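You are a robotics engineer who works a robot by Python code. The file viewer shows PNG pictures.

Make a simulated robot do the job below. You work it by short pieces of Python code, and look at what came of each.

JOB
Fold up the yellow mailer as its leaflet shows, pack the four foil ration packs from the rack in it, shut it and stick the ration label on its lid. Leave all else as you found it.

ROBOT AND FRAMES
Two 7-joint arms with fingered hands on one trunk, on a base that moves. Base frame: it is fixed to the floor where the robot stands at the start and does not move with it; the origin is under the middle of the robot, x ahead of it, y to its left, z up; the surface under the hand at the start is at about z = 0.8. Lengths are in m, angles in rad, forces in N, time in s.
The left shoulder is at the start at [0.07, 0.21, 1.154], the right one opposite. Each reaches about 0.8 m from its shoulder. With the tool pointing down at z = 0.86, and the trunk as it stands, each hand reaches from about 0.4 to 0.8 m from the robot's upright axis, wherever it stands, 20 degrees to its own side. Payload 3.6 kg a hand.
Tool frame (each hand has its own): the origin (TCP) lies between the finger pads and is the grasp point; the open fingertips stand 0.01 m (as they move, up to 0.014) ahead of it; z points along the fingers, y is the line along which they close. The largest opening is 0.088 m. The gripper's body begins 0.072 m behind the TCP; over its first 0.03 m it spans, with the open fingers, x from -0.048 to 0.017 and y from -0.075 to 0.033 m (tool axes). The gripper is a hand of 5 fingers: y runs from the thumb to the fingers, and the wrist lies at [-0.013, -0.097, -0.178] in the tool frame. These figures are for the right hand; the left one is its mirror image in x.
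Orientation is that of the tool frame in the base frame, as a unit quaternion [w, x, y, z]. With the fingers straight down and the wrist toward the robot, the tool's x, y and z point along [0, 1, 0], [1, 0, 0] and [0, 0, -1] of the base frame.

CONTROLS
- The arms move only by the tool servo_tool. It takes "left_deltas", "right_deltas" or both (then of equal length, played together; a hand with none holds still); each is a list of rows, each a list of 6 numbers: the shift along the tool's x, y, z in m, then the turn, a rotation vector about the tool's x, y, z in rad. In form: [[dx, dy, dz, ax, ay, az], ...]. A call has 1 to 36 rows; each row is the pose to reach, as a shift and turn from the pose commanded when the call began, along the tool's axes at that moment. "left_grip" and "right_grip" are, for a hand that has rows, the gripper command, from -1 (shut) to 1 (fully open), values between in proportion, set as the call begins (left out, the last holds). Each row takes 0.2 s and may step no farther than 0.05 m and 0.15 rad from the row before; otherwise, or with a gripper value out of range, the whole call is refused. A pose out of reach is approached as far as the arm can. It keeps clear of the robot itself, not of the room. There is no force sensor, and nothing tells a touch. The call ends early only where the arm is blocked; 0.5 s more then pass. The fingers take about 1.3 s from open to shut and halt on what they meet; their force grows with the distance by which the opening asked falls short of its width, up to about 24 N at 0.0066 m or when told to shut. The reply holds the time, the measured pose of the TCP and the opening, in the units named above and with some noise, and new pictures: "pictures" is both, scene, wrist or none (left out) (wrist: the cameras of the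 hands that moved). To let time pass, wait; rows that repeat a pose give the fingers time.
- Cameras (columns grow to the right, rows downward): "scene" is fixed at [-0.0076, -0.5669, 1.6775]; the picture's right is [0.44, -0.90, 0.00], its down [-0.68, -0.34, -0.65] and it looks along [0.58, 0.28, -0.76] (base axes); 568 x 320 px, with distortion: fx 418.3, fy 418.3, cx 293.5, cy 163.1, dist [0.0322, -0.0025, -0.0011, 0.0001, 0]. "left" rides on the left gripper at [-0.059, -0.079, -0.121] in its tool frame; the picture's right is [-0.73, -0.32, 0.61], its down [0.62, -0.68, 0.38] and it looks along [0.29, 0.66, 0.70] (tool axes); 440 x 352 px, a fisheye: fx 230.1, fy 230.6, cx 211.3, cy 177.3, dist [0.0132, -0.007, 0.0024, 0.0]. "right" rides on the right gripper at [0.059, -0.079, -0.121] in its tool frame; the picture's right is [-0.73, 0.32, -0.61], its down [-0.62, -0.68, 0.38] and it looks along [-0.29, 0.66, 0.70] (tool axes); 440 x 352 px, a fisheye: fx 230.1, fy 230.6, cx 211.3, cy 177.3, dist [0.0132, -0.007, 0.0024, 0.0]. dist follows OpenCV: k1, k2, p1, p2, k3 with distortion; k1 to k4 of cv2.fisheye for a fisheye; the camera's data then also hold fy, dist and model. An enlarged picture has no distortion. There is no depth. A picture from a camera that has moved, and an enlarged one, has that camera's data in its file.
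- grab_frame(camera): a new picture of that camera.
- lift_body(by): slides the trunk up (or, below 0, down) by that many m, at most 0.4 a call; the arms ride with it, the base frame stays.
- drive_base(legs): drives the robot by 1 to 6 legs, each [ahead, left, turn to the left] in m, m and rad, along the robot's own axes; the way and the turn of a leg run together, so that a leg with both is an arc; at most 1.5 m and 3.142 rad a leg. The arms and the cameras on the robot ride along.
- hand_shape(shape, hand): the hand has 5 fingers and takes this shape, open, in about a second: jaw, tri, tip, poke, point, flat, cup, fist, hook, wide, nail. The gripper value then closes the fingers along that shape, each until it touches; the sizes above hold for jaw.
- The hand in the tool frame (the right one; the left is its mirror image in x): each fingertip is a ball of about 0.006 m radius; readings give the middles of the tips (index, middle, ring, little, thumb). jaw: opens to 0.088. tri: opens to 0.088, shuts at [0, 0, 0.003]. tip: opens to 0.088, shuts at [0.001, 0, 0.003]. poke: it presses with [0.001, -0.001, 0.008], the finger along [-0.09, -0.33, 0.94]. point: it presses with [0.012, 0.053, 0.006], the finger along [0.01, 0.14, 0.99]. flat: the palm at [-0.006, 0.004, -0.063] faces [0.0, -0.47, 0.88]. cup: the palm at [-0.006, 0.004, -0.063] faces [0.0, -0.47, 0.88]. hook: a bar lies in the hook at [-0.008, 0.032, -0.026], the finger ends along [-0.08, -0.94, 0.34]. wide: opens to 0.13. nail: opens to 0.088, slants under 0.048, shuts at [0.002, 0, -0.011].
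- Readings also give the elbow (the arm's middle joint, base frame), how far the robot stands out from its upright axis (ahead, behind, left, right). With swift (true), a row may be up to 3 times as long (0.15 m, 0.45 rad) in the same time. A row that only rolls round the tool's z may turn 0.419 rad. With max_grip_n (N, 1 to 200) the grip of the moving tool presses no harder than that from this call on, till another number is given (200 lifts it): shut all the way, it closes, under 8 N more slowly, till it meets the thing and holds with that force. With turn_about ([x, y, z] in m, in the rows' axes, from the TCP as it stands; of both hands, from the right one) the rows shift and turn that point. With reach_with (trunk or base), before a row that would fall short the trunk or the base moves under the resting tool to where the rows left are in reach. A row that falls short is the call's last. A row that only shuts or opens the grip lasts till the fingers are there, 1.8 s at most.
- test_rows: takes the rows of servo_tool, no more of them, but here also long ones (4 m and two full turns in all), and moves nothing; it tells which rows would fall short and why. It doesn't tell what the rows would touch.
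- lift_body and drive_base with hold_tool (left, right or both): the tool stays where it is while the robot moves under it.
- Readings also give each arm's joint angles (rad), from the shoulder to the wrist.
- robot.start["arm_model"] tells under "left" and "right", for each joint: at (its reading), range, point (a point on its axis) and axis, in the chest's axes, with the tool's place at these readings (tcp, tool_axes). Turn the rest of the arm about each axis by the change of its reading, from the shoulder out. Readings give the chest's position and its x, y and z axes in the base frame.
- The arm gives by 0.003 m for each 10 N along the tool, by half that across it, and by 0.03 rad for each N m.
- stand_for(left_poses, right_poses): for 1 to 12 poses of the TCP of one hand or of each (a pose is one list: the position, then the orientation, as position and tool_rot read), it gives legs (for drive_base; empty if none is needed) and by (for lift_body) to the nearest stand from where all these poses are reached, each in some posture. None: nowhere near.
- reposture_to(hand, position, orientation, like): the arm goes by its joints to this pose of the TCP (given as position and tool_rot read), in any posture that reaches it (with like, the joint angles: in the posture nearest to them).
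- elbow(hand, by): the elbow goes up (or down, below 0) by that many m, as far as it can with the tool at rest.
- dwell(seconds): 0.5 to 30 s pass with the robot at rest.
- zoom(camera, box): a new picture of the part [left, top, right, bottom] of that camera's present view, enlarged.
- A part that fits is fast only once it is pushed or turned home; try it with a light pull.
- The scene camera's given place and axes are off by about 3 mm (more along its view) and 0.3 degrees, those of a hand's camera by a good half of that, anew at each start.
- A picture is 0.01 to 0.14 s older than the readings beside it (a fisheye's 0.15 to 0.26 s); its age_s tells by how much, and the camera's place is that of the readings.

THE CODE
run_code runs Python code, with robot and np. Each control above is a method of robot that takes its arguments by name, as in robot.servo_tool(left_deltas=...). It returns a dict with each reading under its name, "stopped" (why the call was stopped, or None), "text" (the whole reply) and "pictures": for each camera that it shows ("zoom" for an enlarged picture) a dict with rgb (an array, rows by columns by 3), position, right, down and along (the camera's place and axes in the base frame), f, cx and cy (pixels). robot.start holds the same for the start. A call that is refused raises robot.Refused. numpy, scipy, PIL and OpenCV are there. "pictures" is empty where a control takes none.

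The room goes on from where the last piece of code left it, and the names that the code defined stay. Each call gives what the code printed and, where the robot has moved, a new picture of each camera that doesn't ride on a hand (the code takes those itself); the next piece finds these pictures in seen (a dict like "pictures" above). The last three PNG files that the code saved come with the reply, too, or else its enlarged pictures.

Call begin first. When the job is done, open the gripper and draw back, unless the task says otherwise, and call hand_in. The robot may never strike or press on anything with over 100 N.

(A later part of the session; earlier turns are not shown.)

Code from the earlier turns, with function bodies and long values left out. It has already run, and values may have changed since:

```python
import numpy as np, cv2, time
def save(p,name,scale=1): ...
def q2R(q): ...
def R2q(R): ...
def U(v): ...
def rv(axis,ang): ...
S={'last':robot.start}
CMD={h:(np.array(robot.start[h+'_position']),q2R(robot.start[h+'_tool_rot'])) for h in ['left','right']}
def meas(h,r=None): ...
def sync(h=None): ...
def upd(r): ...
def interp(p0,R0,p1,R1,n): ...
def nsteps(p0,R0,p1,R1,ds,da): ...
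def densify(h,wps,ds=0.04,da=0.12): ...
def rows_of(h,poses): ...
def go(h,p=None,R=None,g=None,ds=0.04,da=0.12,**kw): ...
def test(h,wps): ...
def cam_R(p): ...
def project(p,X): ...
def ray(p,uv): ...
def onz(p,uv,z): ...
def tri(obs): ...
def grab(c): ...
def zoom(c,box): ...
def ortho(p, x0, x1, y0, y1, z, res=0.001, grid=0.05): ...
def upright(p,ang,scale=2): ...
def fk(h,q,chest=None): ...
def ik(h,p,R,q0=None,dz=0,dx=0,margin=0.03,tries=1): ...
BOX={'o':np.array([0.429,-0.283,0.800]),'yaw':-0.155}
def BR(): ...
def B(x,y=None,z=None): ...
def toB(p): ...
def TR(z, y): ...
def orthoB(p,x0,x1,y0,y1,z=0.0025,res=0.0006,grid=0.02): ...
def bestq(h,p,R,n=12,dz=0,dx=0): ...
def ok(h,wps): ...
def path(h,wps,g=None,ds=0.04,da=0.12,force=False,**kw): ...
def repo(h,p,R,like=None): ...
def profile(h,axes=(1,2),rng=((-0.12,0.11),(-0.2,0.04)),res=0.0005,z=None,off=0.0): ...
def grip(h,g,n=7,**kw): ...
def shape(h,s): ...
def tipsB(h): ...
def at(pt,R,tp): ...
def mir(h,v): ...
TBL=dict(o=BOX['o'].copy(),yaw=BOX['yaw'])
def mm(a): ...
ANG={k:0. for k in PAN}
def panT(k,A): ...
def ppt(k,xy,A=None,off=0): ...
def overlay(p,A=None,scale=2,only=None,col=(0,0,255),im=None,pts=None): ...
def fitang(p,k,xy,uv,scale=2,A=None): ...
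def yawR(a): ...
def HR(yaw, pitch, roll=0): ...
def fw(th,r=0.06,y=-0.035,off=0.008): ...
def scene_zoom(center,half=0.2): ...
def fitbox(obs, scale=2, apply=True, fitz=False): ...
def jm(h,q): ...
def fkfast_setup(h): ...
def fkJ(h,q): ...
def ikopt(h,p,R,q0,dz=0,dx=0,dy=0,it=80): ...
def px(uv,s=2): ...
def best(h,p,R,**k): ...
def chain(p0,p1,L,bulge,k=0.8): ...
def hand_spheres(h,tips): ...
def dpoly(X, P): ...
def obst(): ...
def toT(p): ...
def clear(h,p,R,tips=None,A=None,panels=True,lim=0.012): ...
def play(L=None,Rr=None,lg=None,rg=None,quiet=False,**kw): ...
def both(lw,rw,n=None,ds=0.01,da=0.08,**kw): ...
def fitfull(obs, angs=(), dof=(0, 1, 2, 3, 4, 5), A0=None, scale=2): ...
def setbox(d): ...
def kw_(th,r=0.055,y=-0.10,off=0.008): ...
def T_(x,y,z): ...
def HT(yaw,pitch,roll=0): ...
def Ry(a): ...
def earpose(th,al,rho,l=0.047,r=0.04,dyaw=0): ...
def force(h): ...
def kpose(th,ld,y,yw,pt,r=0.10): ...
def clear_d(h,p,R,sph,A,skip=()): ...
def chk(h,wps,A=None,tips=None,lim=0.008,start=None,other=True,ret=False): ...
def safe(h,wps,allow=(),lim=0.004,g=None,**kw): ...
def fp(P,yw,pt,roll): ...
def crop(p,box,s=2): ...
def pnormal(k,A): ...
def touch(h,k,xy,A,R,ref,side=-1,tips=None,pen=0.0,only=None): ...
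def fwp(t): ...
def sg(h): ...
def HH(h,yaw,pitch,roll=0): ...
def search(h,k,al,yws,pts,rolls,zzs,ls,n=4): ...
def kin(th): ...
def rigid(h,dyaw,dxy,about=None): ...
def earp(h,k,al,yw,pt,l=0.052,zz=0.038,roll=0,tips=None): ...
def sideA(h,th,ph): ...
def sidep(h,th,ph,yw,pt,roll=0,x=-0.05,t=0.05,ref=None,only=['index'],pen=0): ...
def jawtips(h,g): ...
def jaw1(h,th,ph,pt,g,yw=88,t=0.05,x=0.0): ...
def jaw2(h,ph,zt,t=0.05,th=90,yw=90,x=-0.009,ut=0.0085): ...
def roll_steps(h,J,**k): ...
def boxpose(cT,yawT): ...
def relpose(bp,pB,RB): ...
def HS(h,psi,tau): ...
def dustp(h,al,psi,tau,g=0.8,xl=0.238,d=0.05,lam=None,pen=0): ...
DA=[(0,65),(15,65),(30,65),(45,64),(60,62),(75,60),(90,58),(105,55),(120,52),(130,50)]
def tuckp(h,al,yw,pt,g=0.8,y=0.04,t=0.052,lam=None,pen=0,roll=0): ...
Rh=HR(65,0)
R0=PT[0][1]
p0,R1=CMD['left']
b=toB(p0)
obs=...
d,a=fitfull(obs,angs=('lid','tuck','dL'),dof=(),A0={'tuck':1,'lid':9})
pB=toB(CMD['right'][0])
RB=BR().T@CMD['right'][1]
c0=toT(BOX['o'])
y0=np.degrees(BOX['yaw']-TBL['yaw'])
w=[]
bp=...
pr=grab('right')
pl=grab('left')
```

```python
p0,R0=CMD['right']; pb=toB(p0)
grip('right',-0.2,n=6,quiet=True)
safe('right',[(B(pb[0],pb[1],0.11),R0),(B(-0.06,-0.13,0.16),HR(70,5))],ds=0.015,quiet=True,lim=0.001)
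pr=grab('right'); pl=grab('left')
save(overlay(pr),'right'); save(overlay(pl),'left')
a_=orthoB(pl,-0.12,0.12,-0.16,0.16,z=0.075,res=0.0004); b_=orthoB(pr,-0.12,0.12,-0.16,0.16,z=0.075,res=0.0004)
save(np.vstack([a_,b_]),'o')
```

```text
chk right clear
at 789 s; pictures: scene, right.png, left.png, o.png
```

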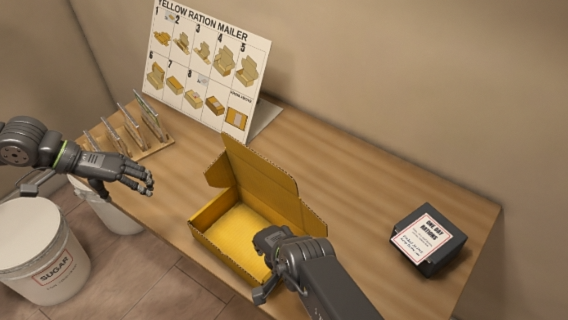

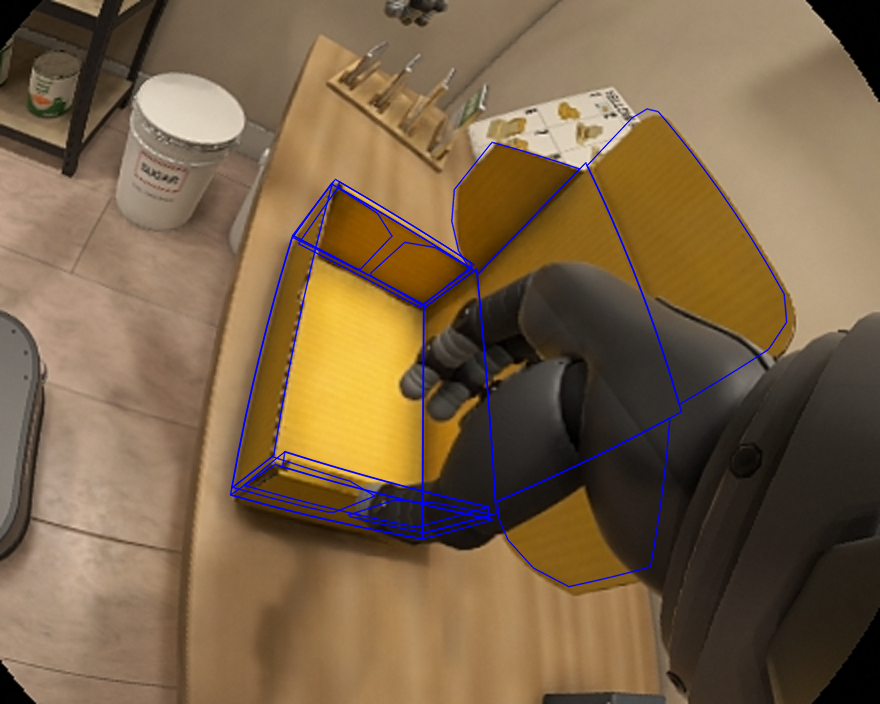

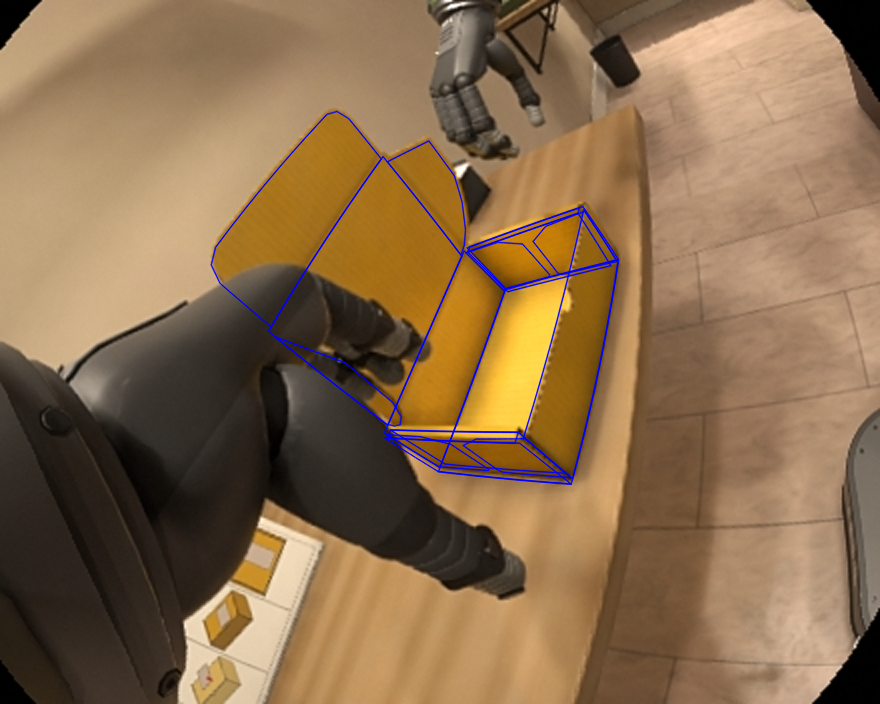

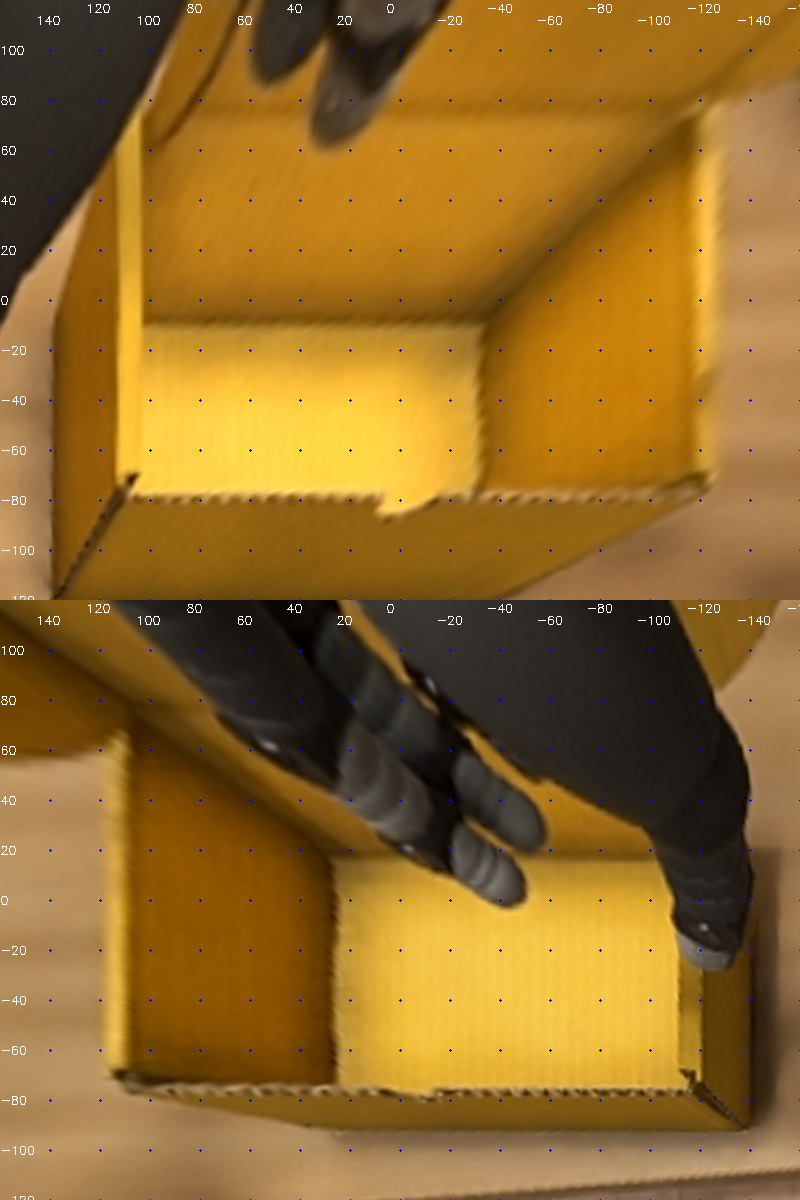

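```python
setbox([0,-2.8,0,0,0,0.1])
def tuckpin(h,al,lam,pt,y=-0.045,t=0.052,yw=3):
    q=ppt('tuck',[0.293+t,y],{**ANG,'tuck':al,'lid':lam}); R=HH(h,yw,pt)
    return at(q,R,[0,0,0.002]),R
TP=[(1.3,10.8,10),(12,10,18),(25,8,28),(40,6,38),(55,3,48),(70,1,57),(85,-1,66),(100,-3,75)]
PT=[tuckpin('right',al,l,pt) for al,l,pt in TP]
for dz in (0,0.06):
    print(dz,[round(float(best('right',p,R,dz=dz)[2]),2) for p,R in PT],'hold',round(best('left',B(-0.02,0.038,0.01),HH('left',65,0),dz=dz)[2],2))
    print('  dust',[round(float(best('right',*dustp('right',al,psi,10,lam=3),dz=dz)[2]),2) for al,psi in DA])
print([toB(p).round(3) for p,R in PT])
print(best('right',*PT[0])[0].round(2),best('right',*PT[-1])[0].round(2),S['last']['right_joint angles'])
```

```text
0 [0.26, 0.18, 0.05, 0.04, 0.22, 0.35, 0.42, 0.44] hold 0.71
  dust [0.62, 0.55, 0.51, 0.46, 0.42, 0.39, 0.37, 0.37, 0.39, 0.41]
0.06 [0.24, 0.15, 0.0, 0.17, 0.32, 0.41, 0.44, 0.41] hold 0.62
  dust [0.8, 0.73, 0.69, 0.65, 0.61, 0.58, 0.56, 0.56, 0.58, 0.6]
[array([ 0.046, -0.045,  0.271]), array([ 0.039, -0.045,  0.269]), array([ 0.035, -0.045,  0.266]), array([ 0.03 , -0.045,  0.259]), array([ 0.03 , -0.045,  0.25 ]), array([ 0.03 , -0.045,  0.24 ]), array([ 0.032, -0.045,  0.228]), array([ 0.036, -0.045,  0.215])]
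[ 2.    0.63 -2.1   1.97  0.91 -1.16  1.7 ] [ 0.23  0.44 -0.79  1.86  1.66  0.97 -1.45] [1.85, 1.162, -2.25, 2.086, -1.489, 0.428, 2.873]
at 789 s; pictures: none, as the robot has not moved
```

```python
def track(h,PS,q0,**k):
    out=[];q=q0
    for p,R in PS:
        q,e,m,el=ikopt(h,p,R,q,**k); out.append((q,e,m))
    return out
for yw in (3,15,25):
  for y in (-0.045,):
    PT=[tuckpin('right',al,l,pt,yw=yw,y=y) for al,l,pt in TP]
    for dz in (0,0.08):
        o=track('right',PT[::-1],best('right',*PT[-1],dz=dz)[0],dz=dz)[::-1]
        print(yw,dz,[round(float(a[2]),2) for a in o],o[0][0].round(2),o[3][0].round(2),o[-1][0].round(2))
```

```text
3 0 [0.0, 0.0, 0.0, 0.05, 0.22, 0.35, 0.43, 0.44] [ 0.63  0.1  -0.27  2.05  2.86  1.41 -2.92] [ 0.38  0.29 -0.55  2.2   2.75  1.36 -2.43] [ 0.23  0.44 -0.79  1.86  1.66  0.97 -1.45]
3 0.08 [0.0, 0.0, 0.04, 0.23, 0.35, 0.43, 0.44, 0.39] [ 0.44  0.1  -0.28  1.95  2.86  1.41 -2.81] [ 0.28  0.39 -0.66  2.07  2.62  1.19 -2.19] [ 0.2   0.38 -0.83  1.59  1.44  1.02 -1.16]
15 0 [0.36, 0.31, 0.18, 0.18, 0.3, 0.36, 0.47, 0.59] [ 1.89  0.76 -1.97  1.98  0.87 -1.05  1.43] [ 0.62  0.71 -0.83  2.23 -0.1  -1.23  1.04] [ 0.25  0.59 -0.81  1.89 -1.47 -0.82  1.89]
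15 0.08 [0.0, 0.0, 0.0, 0.04, 0.37, 0.56, 0.6, 0.53] [ 0.42  0.1  -0.19  2.    2.86  1.41 -3.  ] [ 0.48  0.71 -0.91  2.1   2.83  1.06 -1.96] [ 0.22  0.51 -0.86  1.62  1.38  0.88 -0.95]
25 0 [0.0, 0.0, 0.0, 0.0, 0.11, 0.37, 0.48, 0.63] [ 2.66  0.1  -2.57  2.17  2.86  0.33 -0.08] [ 1.71  0.93 -2.08  2.23  2.86  1.02 -1.3 ] [ 0.28  0.7  -0.82  1.88  1.58  0.69 -1.01]
25 0.08 [0.0, 0.0, 0.0, 0.04, 0.36, 0.57, 0.72, 0.63] [ 2.39  0.2  -2.57  2.14  2.86  0.57 -0.37] [ 1.17  0.93 -1.71  2.09  2.83  0.95 -1.43] [ 0.25  0.6  -0.87  1.61  1.25  0.78 -0.71]
at 789 s; pictures: none, as the robot has not moved
```

```python
for yw in (3,10):
    PT=[tuckpin('right',al,l,pt,yw=yw) for al,l,pt in TP]
    for dz in (0.08,0.15):
        o=track('right',PT,[0.8,0.7,-0.9,2.0,0.0,-1.1,1.1],dz=dz)
        print(yw,dz,[round(float(a[2]),2) for a in o],o[0][0].round(2),o[3][0].round(2),o[-1][0].round(2))
for dz in (0.08,0.15): print('hold',best('left',B(-0.02,0.038,0.01),HH('left',65,0),dz=dz)[:3],[round(float(best('right',*dustp('right',al,psi,10,lam=3),dz=dz)[2]),2) for al,psi in DA])
print(S['last']['trunk travel left (down, up)'])
```

```text
3 0.08 [0.24, 0.14, 0.0, 0.21, 0.35, 0.42, 0.43, 0.38] [ 1.75  0.64 -2.06  1.93  0.68 -1.18  1.77] [ 0.31  0.42 -0.69  2.07 -0.51 -1.2   0.99] [ 0.21  0.39 -0.84  1.59 -1.7  -1.03  1.98]
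3 0.15 [0.23, 0.13, 0.13, 0.33, 0.41, 0.44, 0.4, 0.29] [ 1.46  0.64 -1.93  1.84  0.47 -1.19  1.75] [ 0.27  0.46 -0.79  1.91 -0.65 -1.08  1.22] [ 0.23  0.31 -0.89  1.28 -1.85 -1.12  2.23]
10 0.08 [0.3, 0.22, 0.12, 0.27, 0.44, 0.52, 0.53, 0.46] [ 1.66  0.71 -1.95  1.94  0.64 -1.11  1.6 ] [ 0.42  0.61 -0.84  2.1  -0.38 -1.15  1.13] [ 0.22  0.47 -0.87  1.61 -1.71 -0.95  2.09]
10 0.15 [0.3, 0.24, 0.24, 0.42, 0.52, 0.54, 0.48, 0.35] [ 1.34  0.71 -1.78  1.85  0.43 -1.11  1.55] [ 0.33  0.58 -0.87  1.93 -0.56 -0.99  1.27] [ 0.25  0.38 -0.93  1.3  -1.87 -1.06  2.34]
hold (array([ 0.9256,  0.1712, -1.5564,  0.9056,  1.6175, -0.5951, -0.8409]), np.float64(2.2215299868541707e-16), np.float64(0.5726364662601134)) [0.87, 0.8, 0.76, 0.71, 0.67, 0.65, 0.63, 0.63, 0.65, 0.62]
hold (array([ 0.8061,  0.1   , -1.4317,  0.3406,  1.9095, -0.6171, -1.4028]), np.float64(0.07296788772258728), np.float64(0.305701931266472)) [1.04, 1.03, 1.01, 0.95, 0.85, 0.74, 0.64, 0.51, 0.5, 0.0]
[-0.769, 0.171]
at 789 s; pictures: none, as the robot has not moved
```

```python
r=upd(robot.lift_body(by=0.08)); sync(); print(r['stopped'],r['chest position'])
shape('left','wide'); grip('left',0.3,n=5,quiet=True,max_grip_n=20)
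Lh=HH('left',65,0)
w=[(B(-0.06,0.12,0.16),Lh),(B(-0.022,0.04,0.115),Lh),(B(-0.02,0.038,0.022),Lh)]
print(toB(CMD['left'][0]),toB(CMD['right'][0]))
chk('left',w,lim=0.015); print(test('left',w+[(B(-0.02,0.038,-0.004),Lh)]).split('\n')[0])
```

```text
None [-0.1359, -0.153, 1.3098]
[-0.1451  0.1752  0.2764] [-0.0621 -0.1258  0.2407]
chk left table:index13@3.0 base:index9@3.0 dL:wrist-5@2.9
every row is in reach
at 795 s; pictures: scene
```

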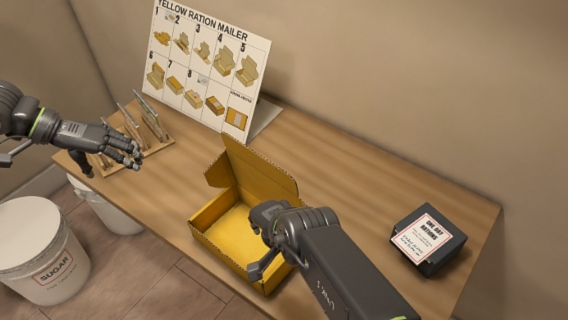

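```python
for x,y,yw,pt in [(-0.03,0.03,65,0),(-0.028,0.03,58,0),(-0.034,0.035,68,0),(-0.025,0.035,55,0)]:
    Lh=HH('left',yw,pt); print(x,y,yw,clear('left',B(x,y,0.012),Lh,lim=0.02),'|',clear('left',B(x,y,0.012),Lh,A={'lid':3,'tuck':100},lim=0.02))
```

```text
-0.03 0.03 65 table:index3 base:index-1 F:thumb15 dL:wrist6 | table:index3 base:index-1 F:thumb15
-0.028 0.03 58 table:index3 base:index-1 F:thumb14 dL:wrist14 | table:index3 base:index-1 F:thumb14
-0.034 0.035 68 table:index3 base:index-1 F:thumb13 dL:wrist6 | table:index3 base:index-1 F:thumb13 dL:wrist20
-0.025 0.035 55 table:index3 base:index-1 F:thumb14 dL:wrist14 | table:index3 base:index-1 F:thumb14
at 795 s; pictures: none, as the robot has not moved
```

```python
Lh=HH('left',58,0)
w=[(B(-0.07,0.11,0.17),Lh),(B(-0.03,0.032,0.115),Lh),(B(-0.028,0.03,0.022),Lh)]
safe('left',w,ds=0.02,quiet=True)
path('left',[(B(-0.028,0.03,-0.003),Lh)],ds=0.006,quiet=True); force('left')
TP=[(1.3,10.8,22),(12,10,28),(25,8,36),(40,6,44),(55,3,52),(70,1,60),(85,-1,68),(100,-3,75)]
PT=[tuckpin('right',al,l,pt,yw=8) for al,l,pt in TP]
p0,R0=PT[0]; pre=p0-R0[:,2]*0.045
w=[(B(-0.05,-0.13,0.27),HR(45,15)),(pre+[0,0,0.01],R0),(pre,R0),(p0,R0)]
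print(toB(pre)); chk('right',w,lim=0.015); print(test('right',w+PT[1:]).split('\n')[0]); print(S['last']['chest position'],S['last']['right_joint angles'])
```

```text
chk left clear
left err(box) [-2.6  0.  12.7] rot [-0.017 -0.022 -0.006]
[ 0.029  -0.0475  0.313 ]
chk right tuck:index12@3.7
right hand would fall short: row 2, 3, 4, 5, 6, 7, 8, 9, 10, 11 (row 2: joint 6, 7 at its end (1 is at the shoulder); short by 0.11 m and 0.576 rad; another posture of the arm reaches the last pose; with reach_with the robot looks for a place from which the rows are in reach)
[-0.1397, -0.1531, 1.3102] [1.826, 1.168, -2.22, 2.082, -1.489, 0.442, 2.868]
at 800 s; pictures: scene
```

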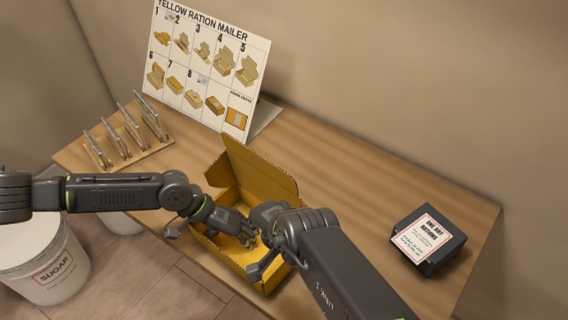

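```python
pf=B(-0.05,-0.34,0.28)
print(test('right',[(pf,HR(70,10))]).split('\n')[0])
safe('right',[(pf,HR(70,10))],ds=0.035,quiet=True)
Rf=HR(12,35)
q=ikopt('right',pf,Rf,[0.6,0.7,-0.9,2.0,0.0,-1.0,1.0]); print(q)
print(S['last']['right_joint angles'])
```

```text
every row is in reach
chk right clear
(array([ 0.6764,  1.85  , -1.4047,  2.2782, -0.816 , -0.5906,  2.3299]), np.float64(3.4219371797089426e-16), np.float64(0.23509011720301176), array([-0.4064, -0.5216,  0.5582]))
[1.787, 1.635, -2.005, 1.74, -0.829, 0.951, 1.88]
at 803 s; pictures: scene
```

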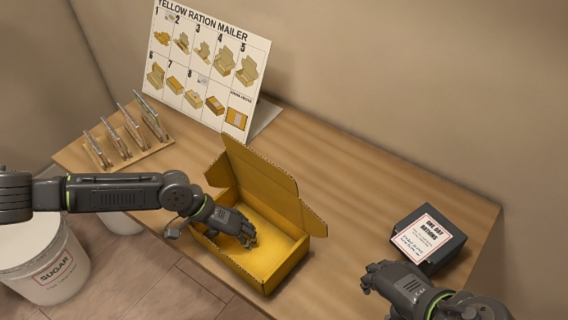

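```python
pf2=B(0.0,-0.30,0.30)
q=ikopt('right',pf2,Rf,q[0]); print(q[0].round(2),q[2])
repo('right',pf2,Rf,like=q[0]); print(S['last']['chest position']); force('left')
w=[(pre+[0,0,0.01],R0),(pre,R0),(p0,R0)]
chk('right',w,lim=0.015); print(test('right',w+PT[1:]).split('\n')[0])
```

```text
[ 0.68  1.69 -1.2   2.24 -0.38 -0.58  1.92] 0.2718823823777088
right None [ 0.0004 -0.3019  0.2985] [0.789, 1.682, -1.316, 2.243, -0.394, -0.588, 1.922]
[-0.1402, -0.1531, 1.3136]
left err(box) [-1.8 -0.9 12.9] rot [-0.01  -0.017 -0.004]
chk right tuck:index12@2.7
every row is in reach
at 806 s; pictures: scene
```

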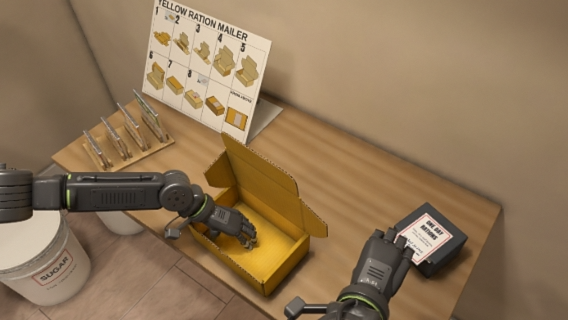

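```python
safe('right',w[:2],ds=0.025,quiet=True); force('right')
pr=grab('right'); pl=grab('left'); save(overlay(pr),'right'); save(overlay(pl),'left'); print(tipsB('right'),S['last']['right_joint angles'],S['last']['right_opening'])
```

```text
chk right clear
right err(box) [-0.3 -1.  -0.2] rot [ 0.001 -0.005 -0.   ]
[[ 0.051  -0.04    0.32  ]
 [ 0.0526 -0.054   0.3186]
 [ 0.0539 -0.0674  0.3218]
 [ 0.0528 -0.0814  0.333 ]
 [ 0.0071 -0.0516  0.3019]] [1.304, 0.799, -1.515, 2.135, 0.312, -1.4, 1.487] 0.0346
at 809 s; pictures: scene, right.png, left.png
```

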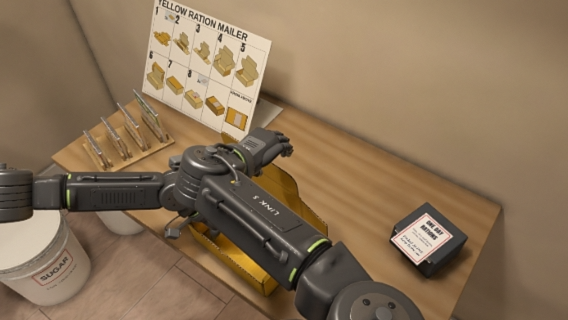

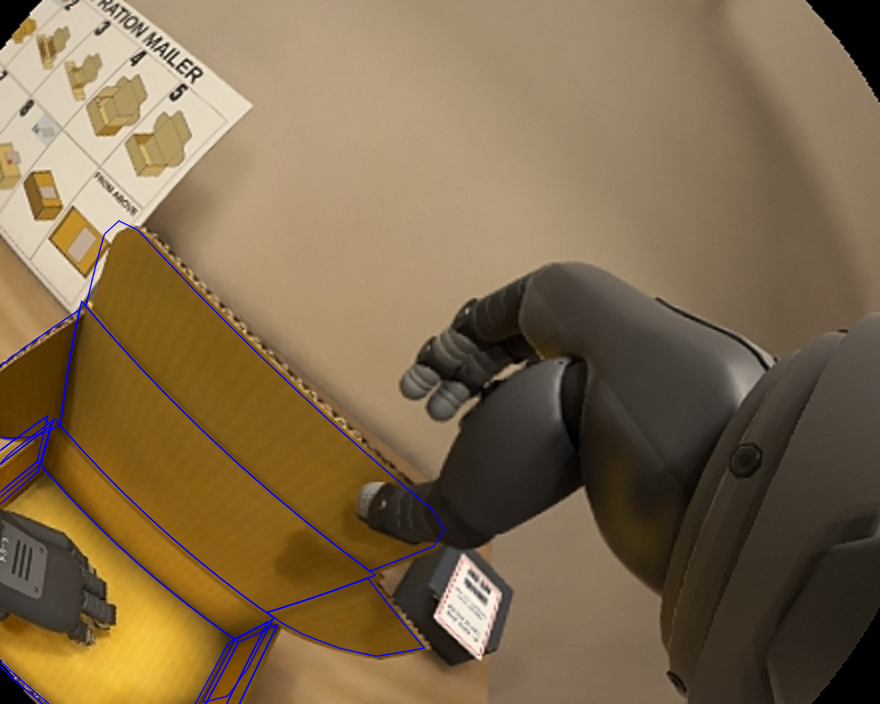

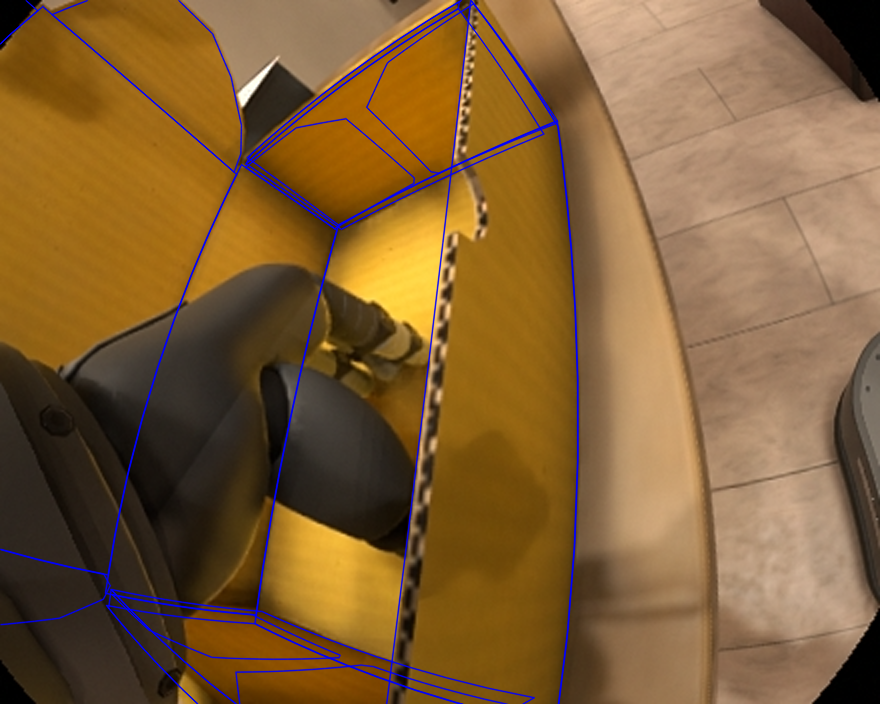

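```python
path('right',[w[2]],ds=0.01,quiet=True)
grip('right',-1,n=6,quiet=True,max_grip_n=14); print(S['last']['right_opening']); force('right')
path('right',PT[1:4],ds=0.004,da=0.04,quiet=True); force('right'); force('left'); print(S['last']['right_opening'],S['last']['right_joint angles'])
A={'tuck':40,'lid':6}
pr=grab('right'); save(overlay(pr,A),'right'); save(scene_zoom(B(0.02,0.0,0.17),0.22),'z',2)
```

```text
0.0002
right err(box) [ 0.4  0.6 -2.1] rot [ 0.    -0.002  0.003]
right err(box) [-3.5  0.6  5.4] rot [-0.001  0.     0.007]
left err(box) [-2.1 -0.3 12.8] rot [-0.01  -0.017 -0.004]
0.0002 [1.0, 0.771, -1.585, 2.084, -0.428, -1.384, 1.691]
at 817 s; pictures: scene, right.png, z.png
```

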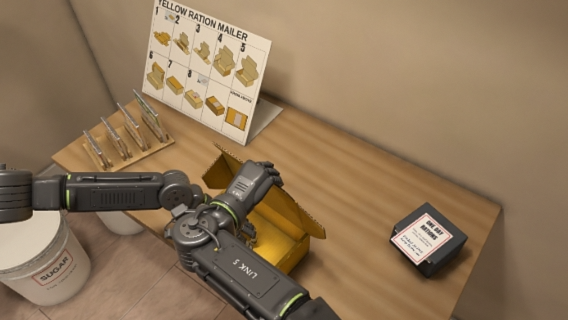

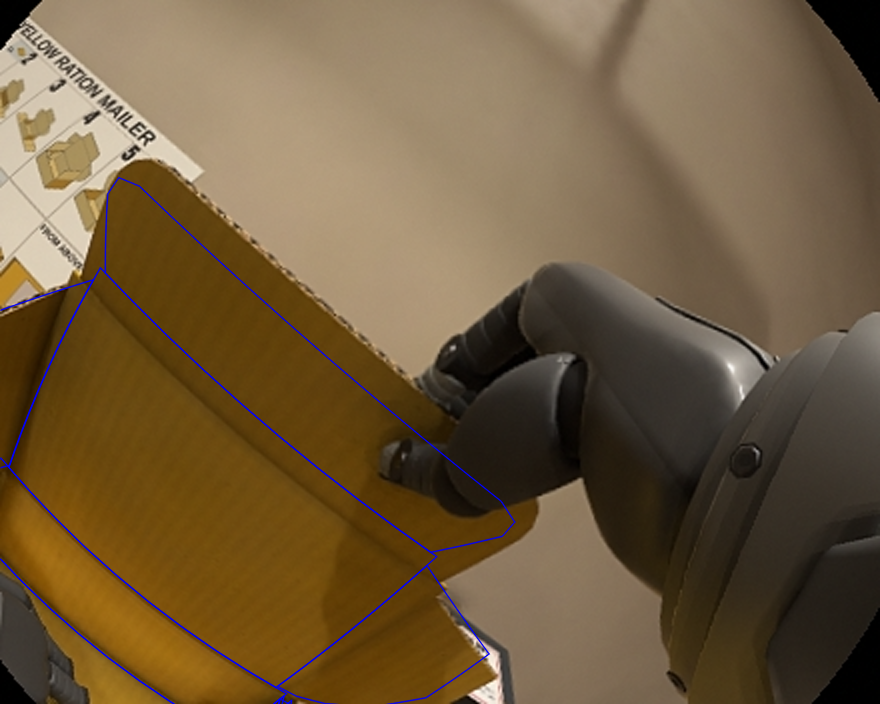

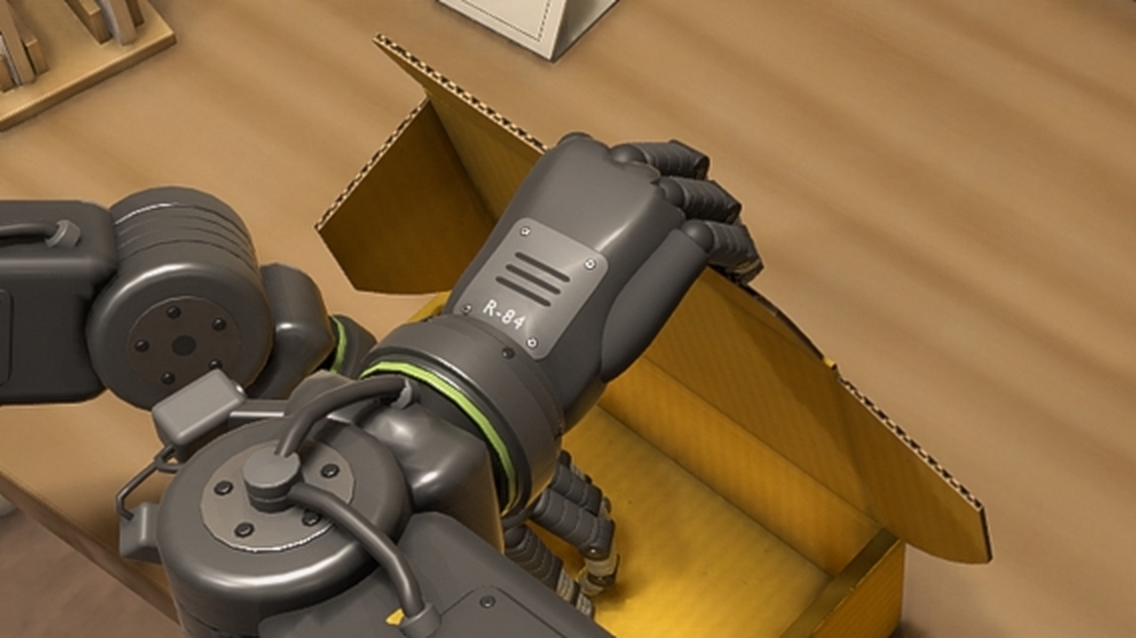

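```python
path('right',PT[4:6],ds=0.004,da=0.04,quiet=True); force('right'); force('left'); print(S['last']['right_opening'],S['last']['right_joint angles'])
A={'tuck':70,'lid':1}
pr=grab('right'); save(overlay(pr,A),'right'); save(scene_zoom(B(0.02,0.0,0.17),0.22),'z',2)
```

```text
right err(box) [-2.8 -0.3  5.6] rot [-0.007 -0.01   0.002]
left err(box) [-3.  -0.2 13.9] rot [-0.01  -0.017 -0.004]
0.0002 [0.674, 0.705, -1.405, 1.913, -0.969, -1.297, 1.785]
at 820 s; pictures: scene, right.png, z.png
```

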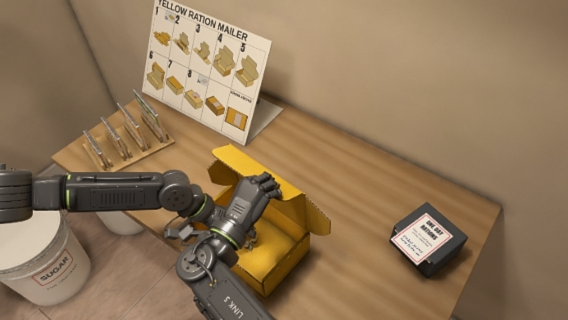

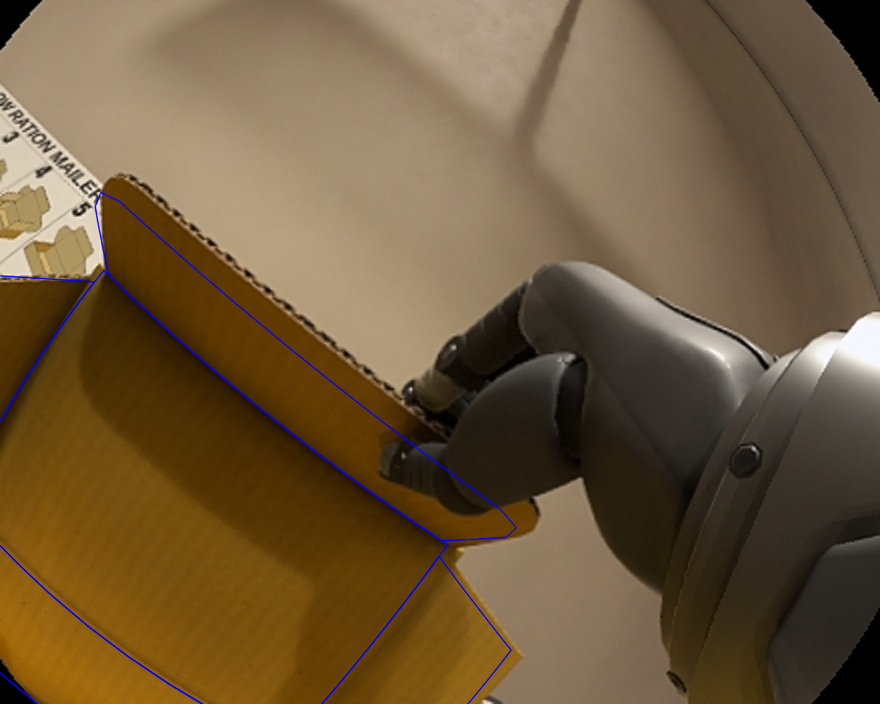

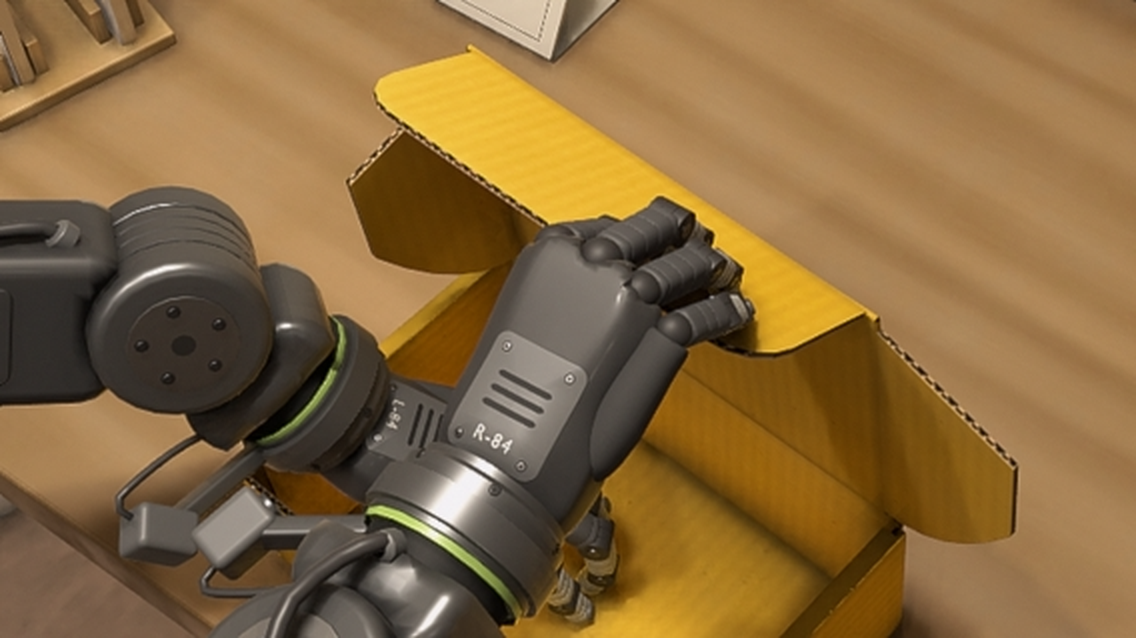

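```python
def gap(pR,RR):
    C,r,n=hand_spheres('right',S['last']['right_fingertips']); C2,r2,n2=hand_spheres('left',S['last']['left_fingertips']); po,Ro=meas('left')
    D=np.linalg.norm((C@RR.T+pR)[:,None]-(C2@Ro.T+po)[None],axis=2)-r[:,None]-r2[None]; i,j=np.unravel_index(D.argmin(),D.shape); return round(D.min()*1000),n[i],n2[j]
for p,R in PT[5:]: print(gap(p,R))
PT2=[tuckpin('right',al,l,pt,yw=8,t=0.047) for al,l,pt in [(85,-2,64),(100,-5,68),(108,-6,70)]]
for p,R in PT2: print(toB(p).round(3),gap(p,R))
print(toB(CMD['right'][0]),test('right',PT2).split('\n')[0])
```

```text
(82, np.str_('cam'), np.str_('wrist'))
(61, np.str_('cam'), np.str_('cam'))
(47, np.str_('cam'), np.str_('cam'))
[ 0.039 -0.045  0.228] (69, np.str_('cam'), np.str_('cam'))
[ 0.046 -0.045  0.217] (57, np.str_('cam'), np.str_('cam'))
[ 0.049 -0.045  0.211] (52, np.str_('cam'), np.str_('cam'))
[ 0.0298 -0.0452  0.2396] every row is in reach
at 820 s; pictures: scene
```

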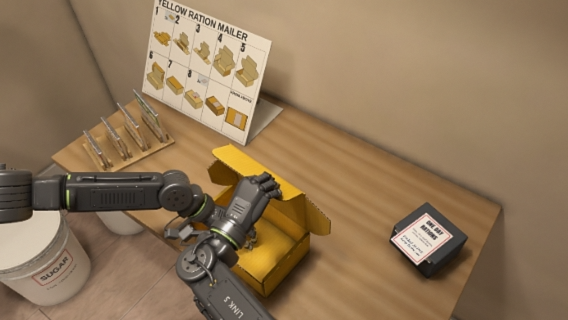

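```python
PT2=[tuckpin('right',al,l,pt,yw=8,t=0.048) for al,l,pt in [(85,-2,66),(100,-5,72),(107,-6,75)]]
path('right',PT2,ds=0.004,da=0.04,quiet=True); force('right')
pr=grab('right'); save(overlay(pr,{'tuck':100,'lid':-6}),'right0')
grip('right',0.5,n=6,quiet=True)
b=toB(CMD['right'][0])
path('right',[(B(b[0]-0.01,b[1],b[2]+0.02),HR(8,66)),(B(b[0]-0.065,b[1]-0.01,b[2]+0.045),HR(12,60))],ds=0.01,quiet=True)
upd(robot.dwell(seconds=0.7))
pr=grab('right'); save(overlay(pr,{'tuck':62,'lid':2}),'right'); pl=grab('left'); save(overlay(pl,{'tuck':62,'lid':2}),'left')
```

```text
right err(box) [-2.   0.7  5.1] rot [-0.009 -0.021  0.   ]
at 829 s; pictures: scene, right0.png, right.png, left.png
```

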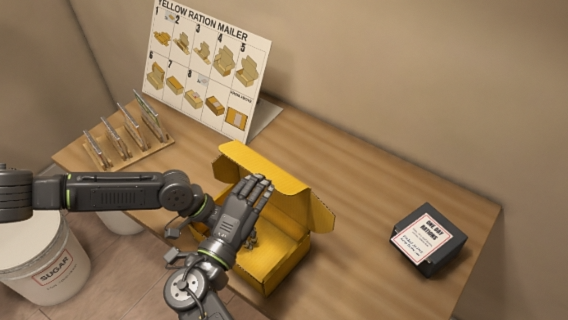

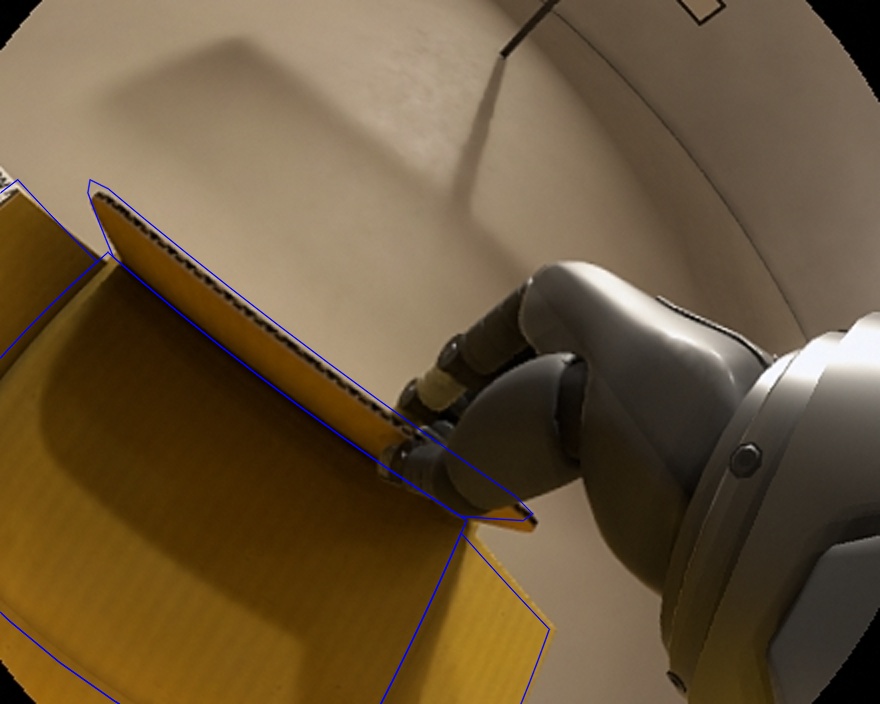

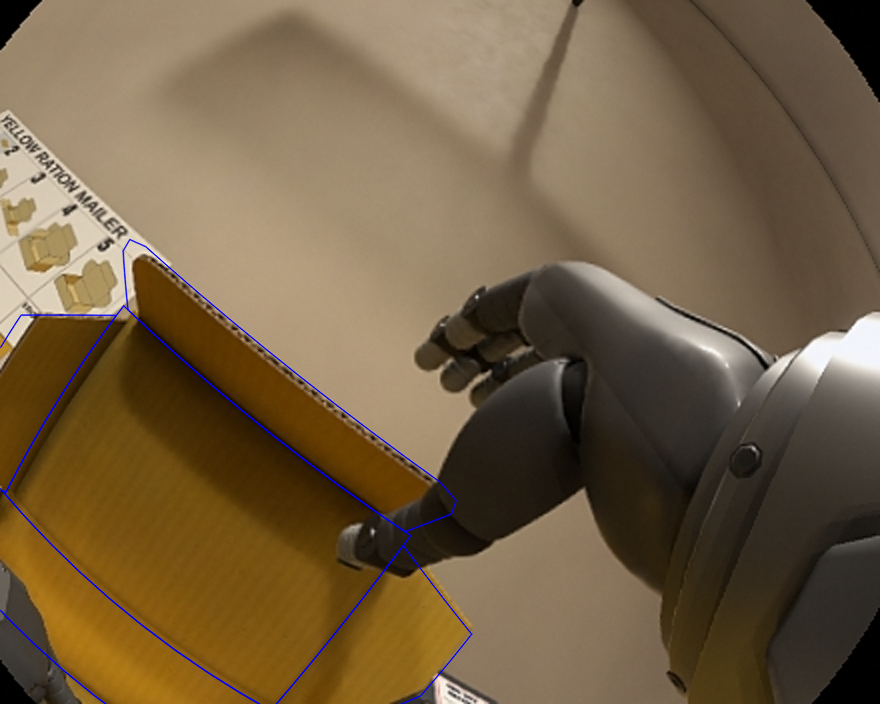

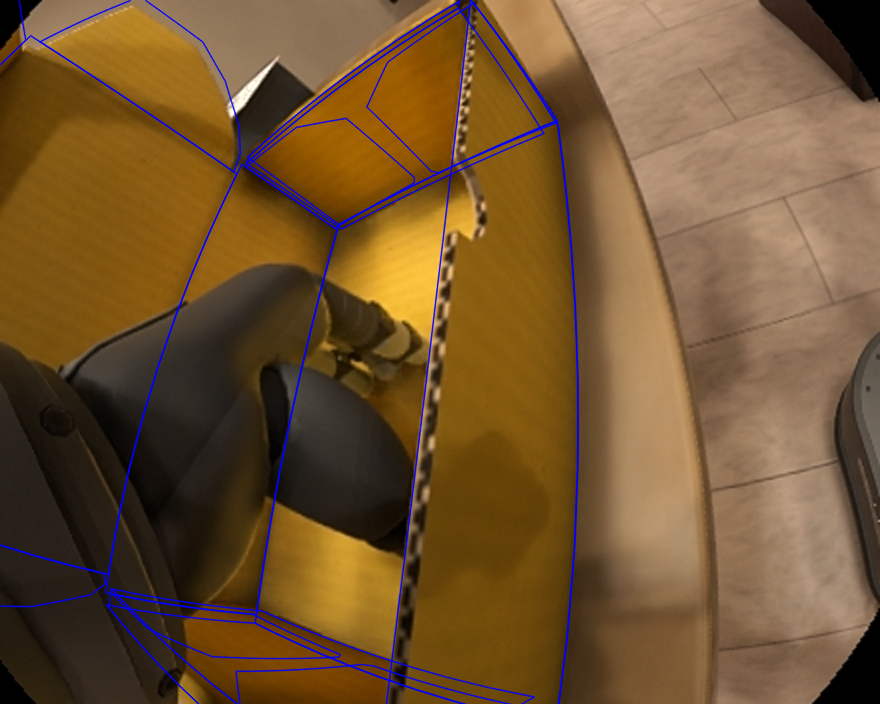

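```python
obs=[(pr,'tuck',(361,84),(141,257)),(pr,'lid',(293,104),(133,309)),(pr,'dL',(263,170),(36,318)),(pr,'dR',(263,-170),(472,630)),(pl,'dR',(263,-170),(135,5)),(pl,'lid',(293,-104),(22,43))]
d,a=fitfull(obs,angs=('lid','tuck','dL','dR'),dof=(),A0={'tuck':70,'lid':0})
ANG.update({k:a[k] for k in ('lid','tuck','dR')})
tp=jawtips('right',0.8)
DA=[(4,65,-1),(15,65,-1),(30,65,-1),(45,64,-1),(60,62,-1),(75,60,0),(90,58,1),(105,55,3),(120,52,2)]
PD=[dustp('right',al,psi,10,lam=l) for al,psi,l in DA]
for (al,psi,l),(p,R) in zip(DA,PD): print(al,toB(p).round(3),clear('right',p,R,tips=tp,A={'dR':al,'lid':l+4}),gap(p,R))
b0=toB(PD[0][0]); R0=PD[0][1]
w=[(B(-0.04,-0.16,0.25),HR(30,55)),(B(0.02,-0.23,0.19),R0),(B(b0[0]+0.012,b0[1]-0.06,b0[2]),R0),(B(b0[0]+0.012,b0[1],b0[2]),R0)]
chk('right',w,tips=tp,lim=0.02); print(test('right',w+PD).split('\n')[0])
```

```text
mm [0. 0. 0.] deg [0. 0. 0.] {'lid': -1.3, 'tuck': 68.3, 'dL': 85.9, 'dR': 4.1} res [ 0.  0. -5. -1.  1. -1. -4. -1.  0. -2.  6.  2.]
4 [ 0.053 -0.137  0.174] dR:little5 (146, np.str_('thumb'), np.str_('index'))
15 [ 0.037 -0.137  0.174] dR:little3 (143, np.str_('thumb'), np.str_('index'))
30 [ 0.024 -0.134  0.175] dR:index6 (140, np.str_('thumb'), np.str_('index'))
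45 [ 0.012 -0.128  0.176] dR:index5 (134, np.str_('thumb'), np.str_('index'))
60 [ 0.003 -0.117  0.176] dR:index4 (126, np.str_('thumb'), np.str_('palm'))
75 [-0.005 -0.105  0.176] dR:index2 (116, np.str_('thumb'), np.str_('palm'))
90 [-0.01  -0.091  0.175] dR:index0 (106, np.str_('thumb'), np.str_('palm'))
105 [-0.013 -0.075  0.173] dR:index-2 (94, np.str_('thumb'), np.str_('palm'))
120 [-0.007 -0.06   0.174] dR:index-4 (84, np.str_('thumb'), np.str_('palm'))
chk right dR:index9@4.0
every row is in reach
at 829 s; pictures: scene
```

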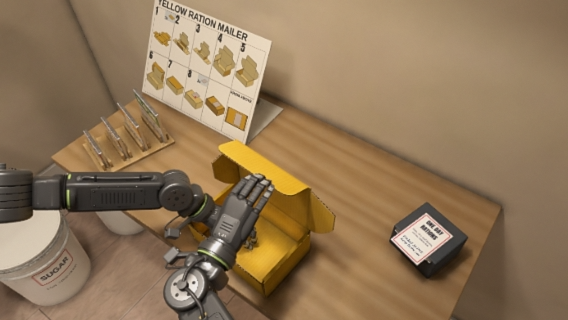

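```python
safe('right',w[:1],ds=0.03,quiet=True); grip('right',0.8,n=2,quiet=True)
safe('right',w[1:3],ds=0.025,quiet=True); force('right')
save(overlay(grab('right')),'right0')
path('right',w[3:],ds=0.015,quiet=True)
path('right',PD[:5],ds=0.006,quiet=True); force('right'); force('left')
A={'dR':50,'lid':5}
pr=grab('right'); pl=grab('left'); save(overlay(pr,A),'right'); save(overlay(pl,A),'left')
```

```text
chk right clear
chk right clear
right err(box) [-0.6 -1.5  0.2] rot [ 0.001 -0.002  0.005]
right err(box) [ 0.6 -1.7 -0.7] rot [ 0.001 -0.003  0.002]
left err(box) [-1.7 -1.1 11.8] rot [-0.012 -0.018 -0.006]
at 842 s; pictures: scene, right0.png, right.png, left.png
```

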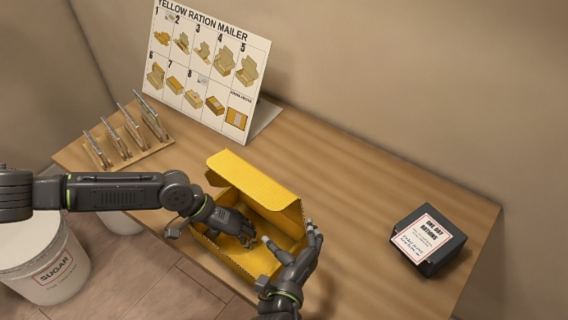

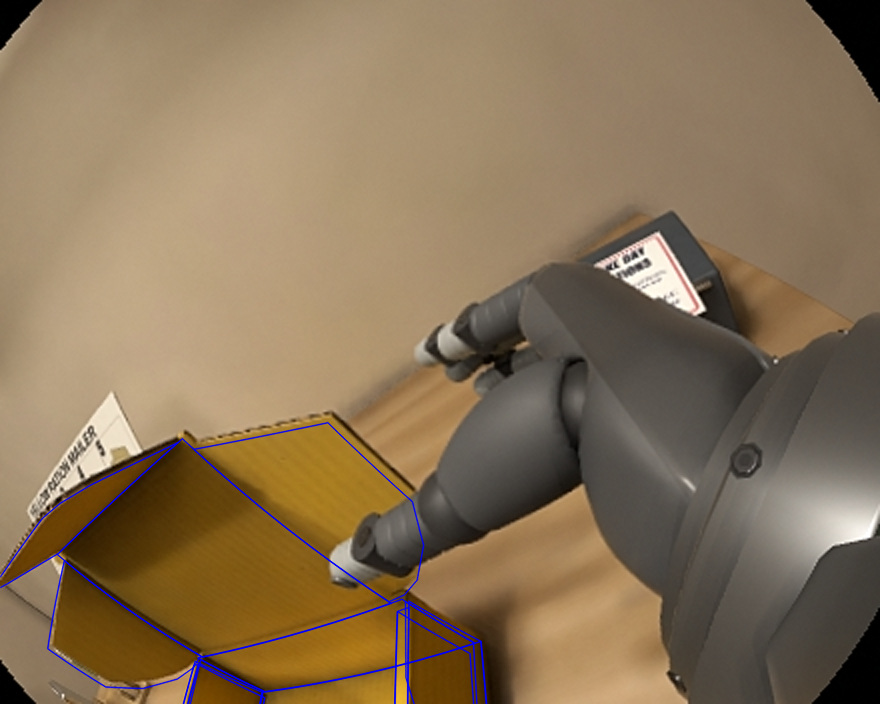

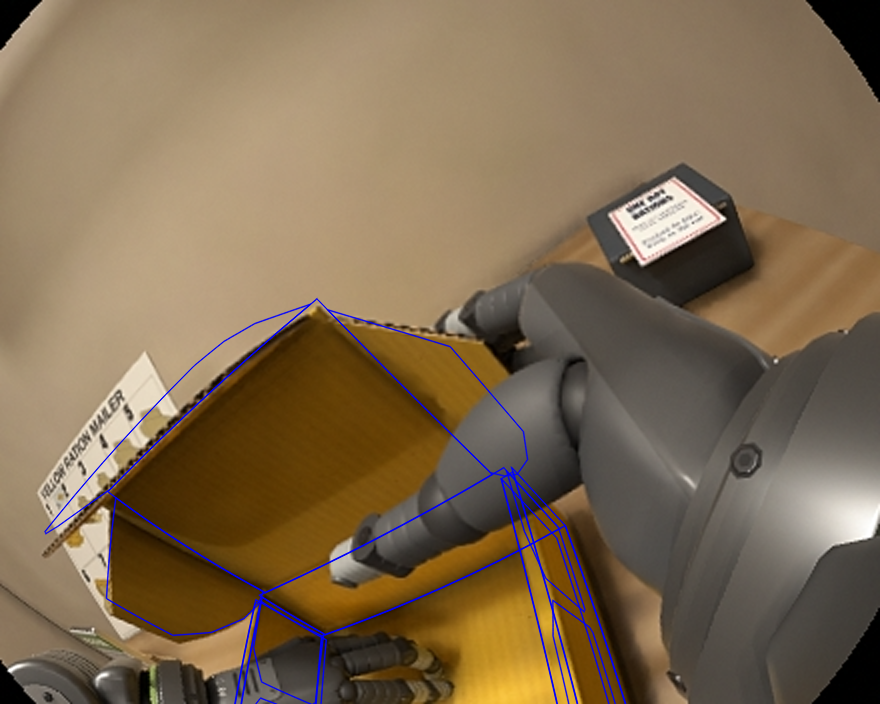

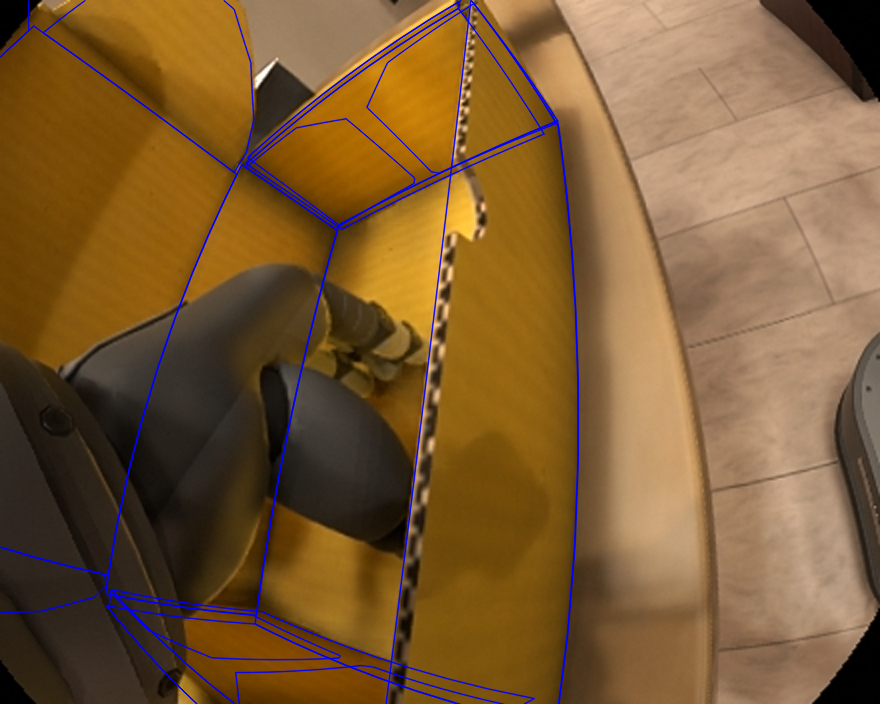

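```python
path('right',PD[5:7],ds=0.005,quiet=True); force('right')
A={'dR':85,'lid':6}
pr=grab('right'); pl=grab('left'); save(overlay(pr,A),'right'); print(tipsB('right')[:3])
```

```text
right err(box) [ 0.9 -2.9  0.5] rot [-0.    -0.002 -0.009]
[[ 0.0317 -0.1146  0.1795]
 [ 0.029  -0.1157  0.1664]
 [ 0.0274 -0.121   0.153 ]]
at 844 s; pictures: scene, right.png
```

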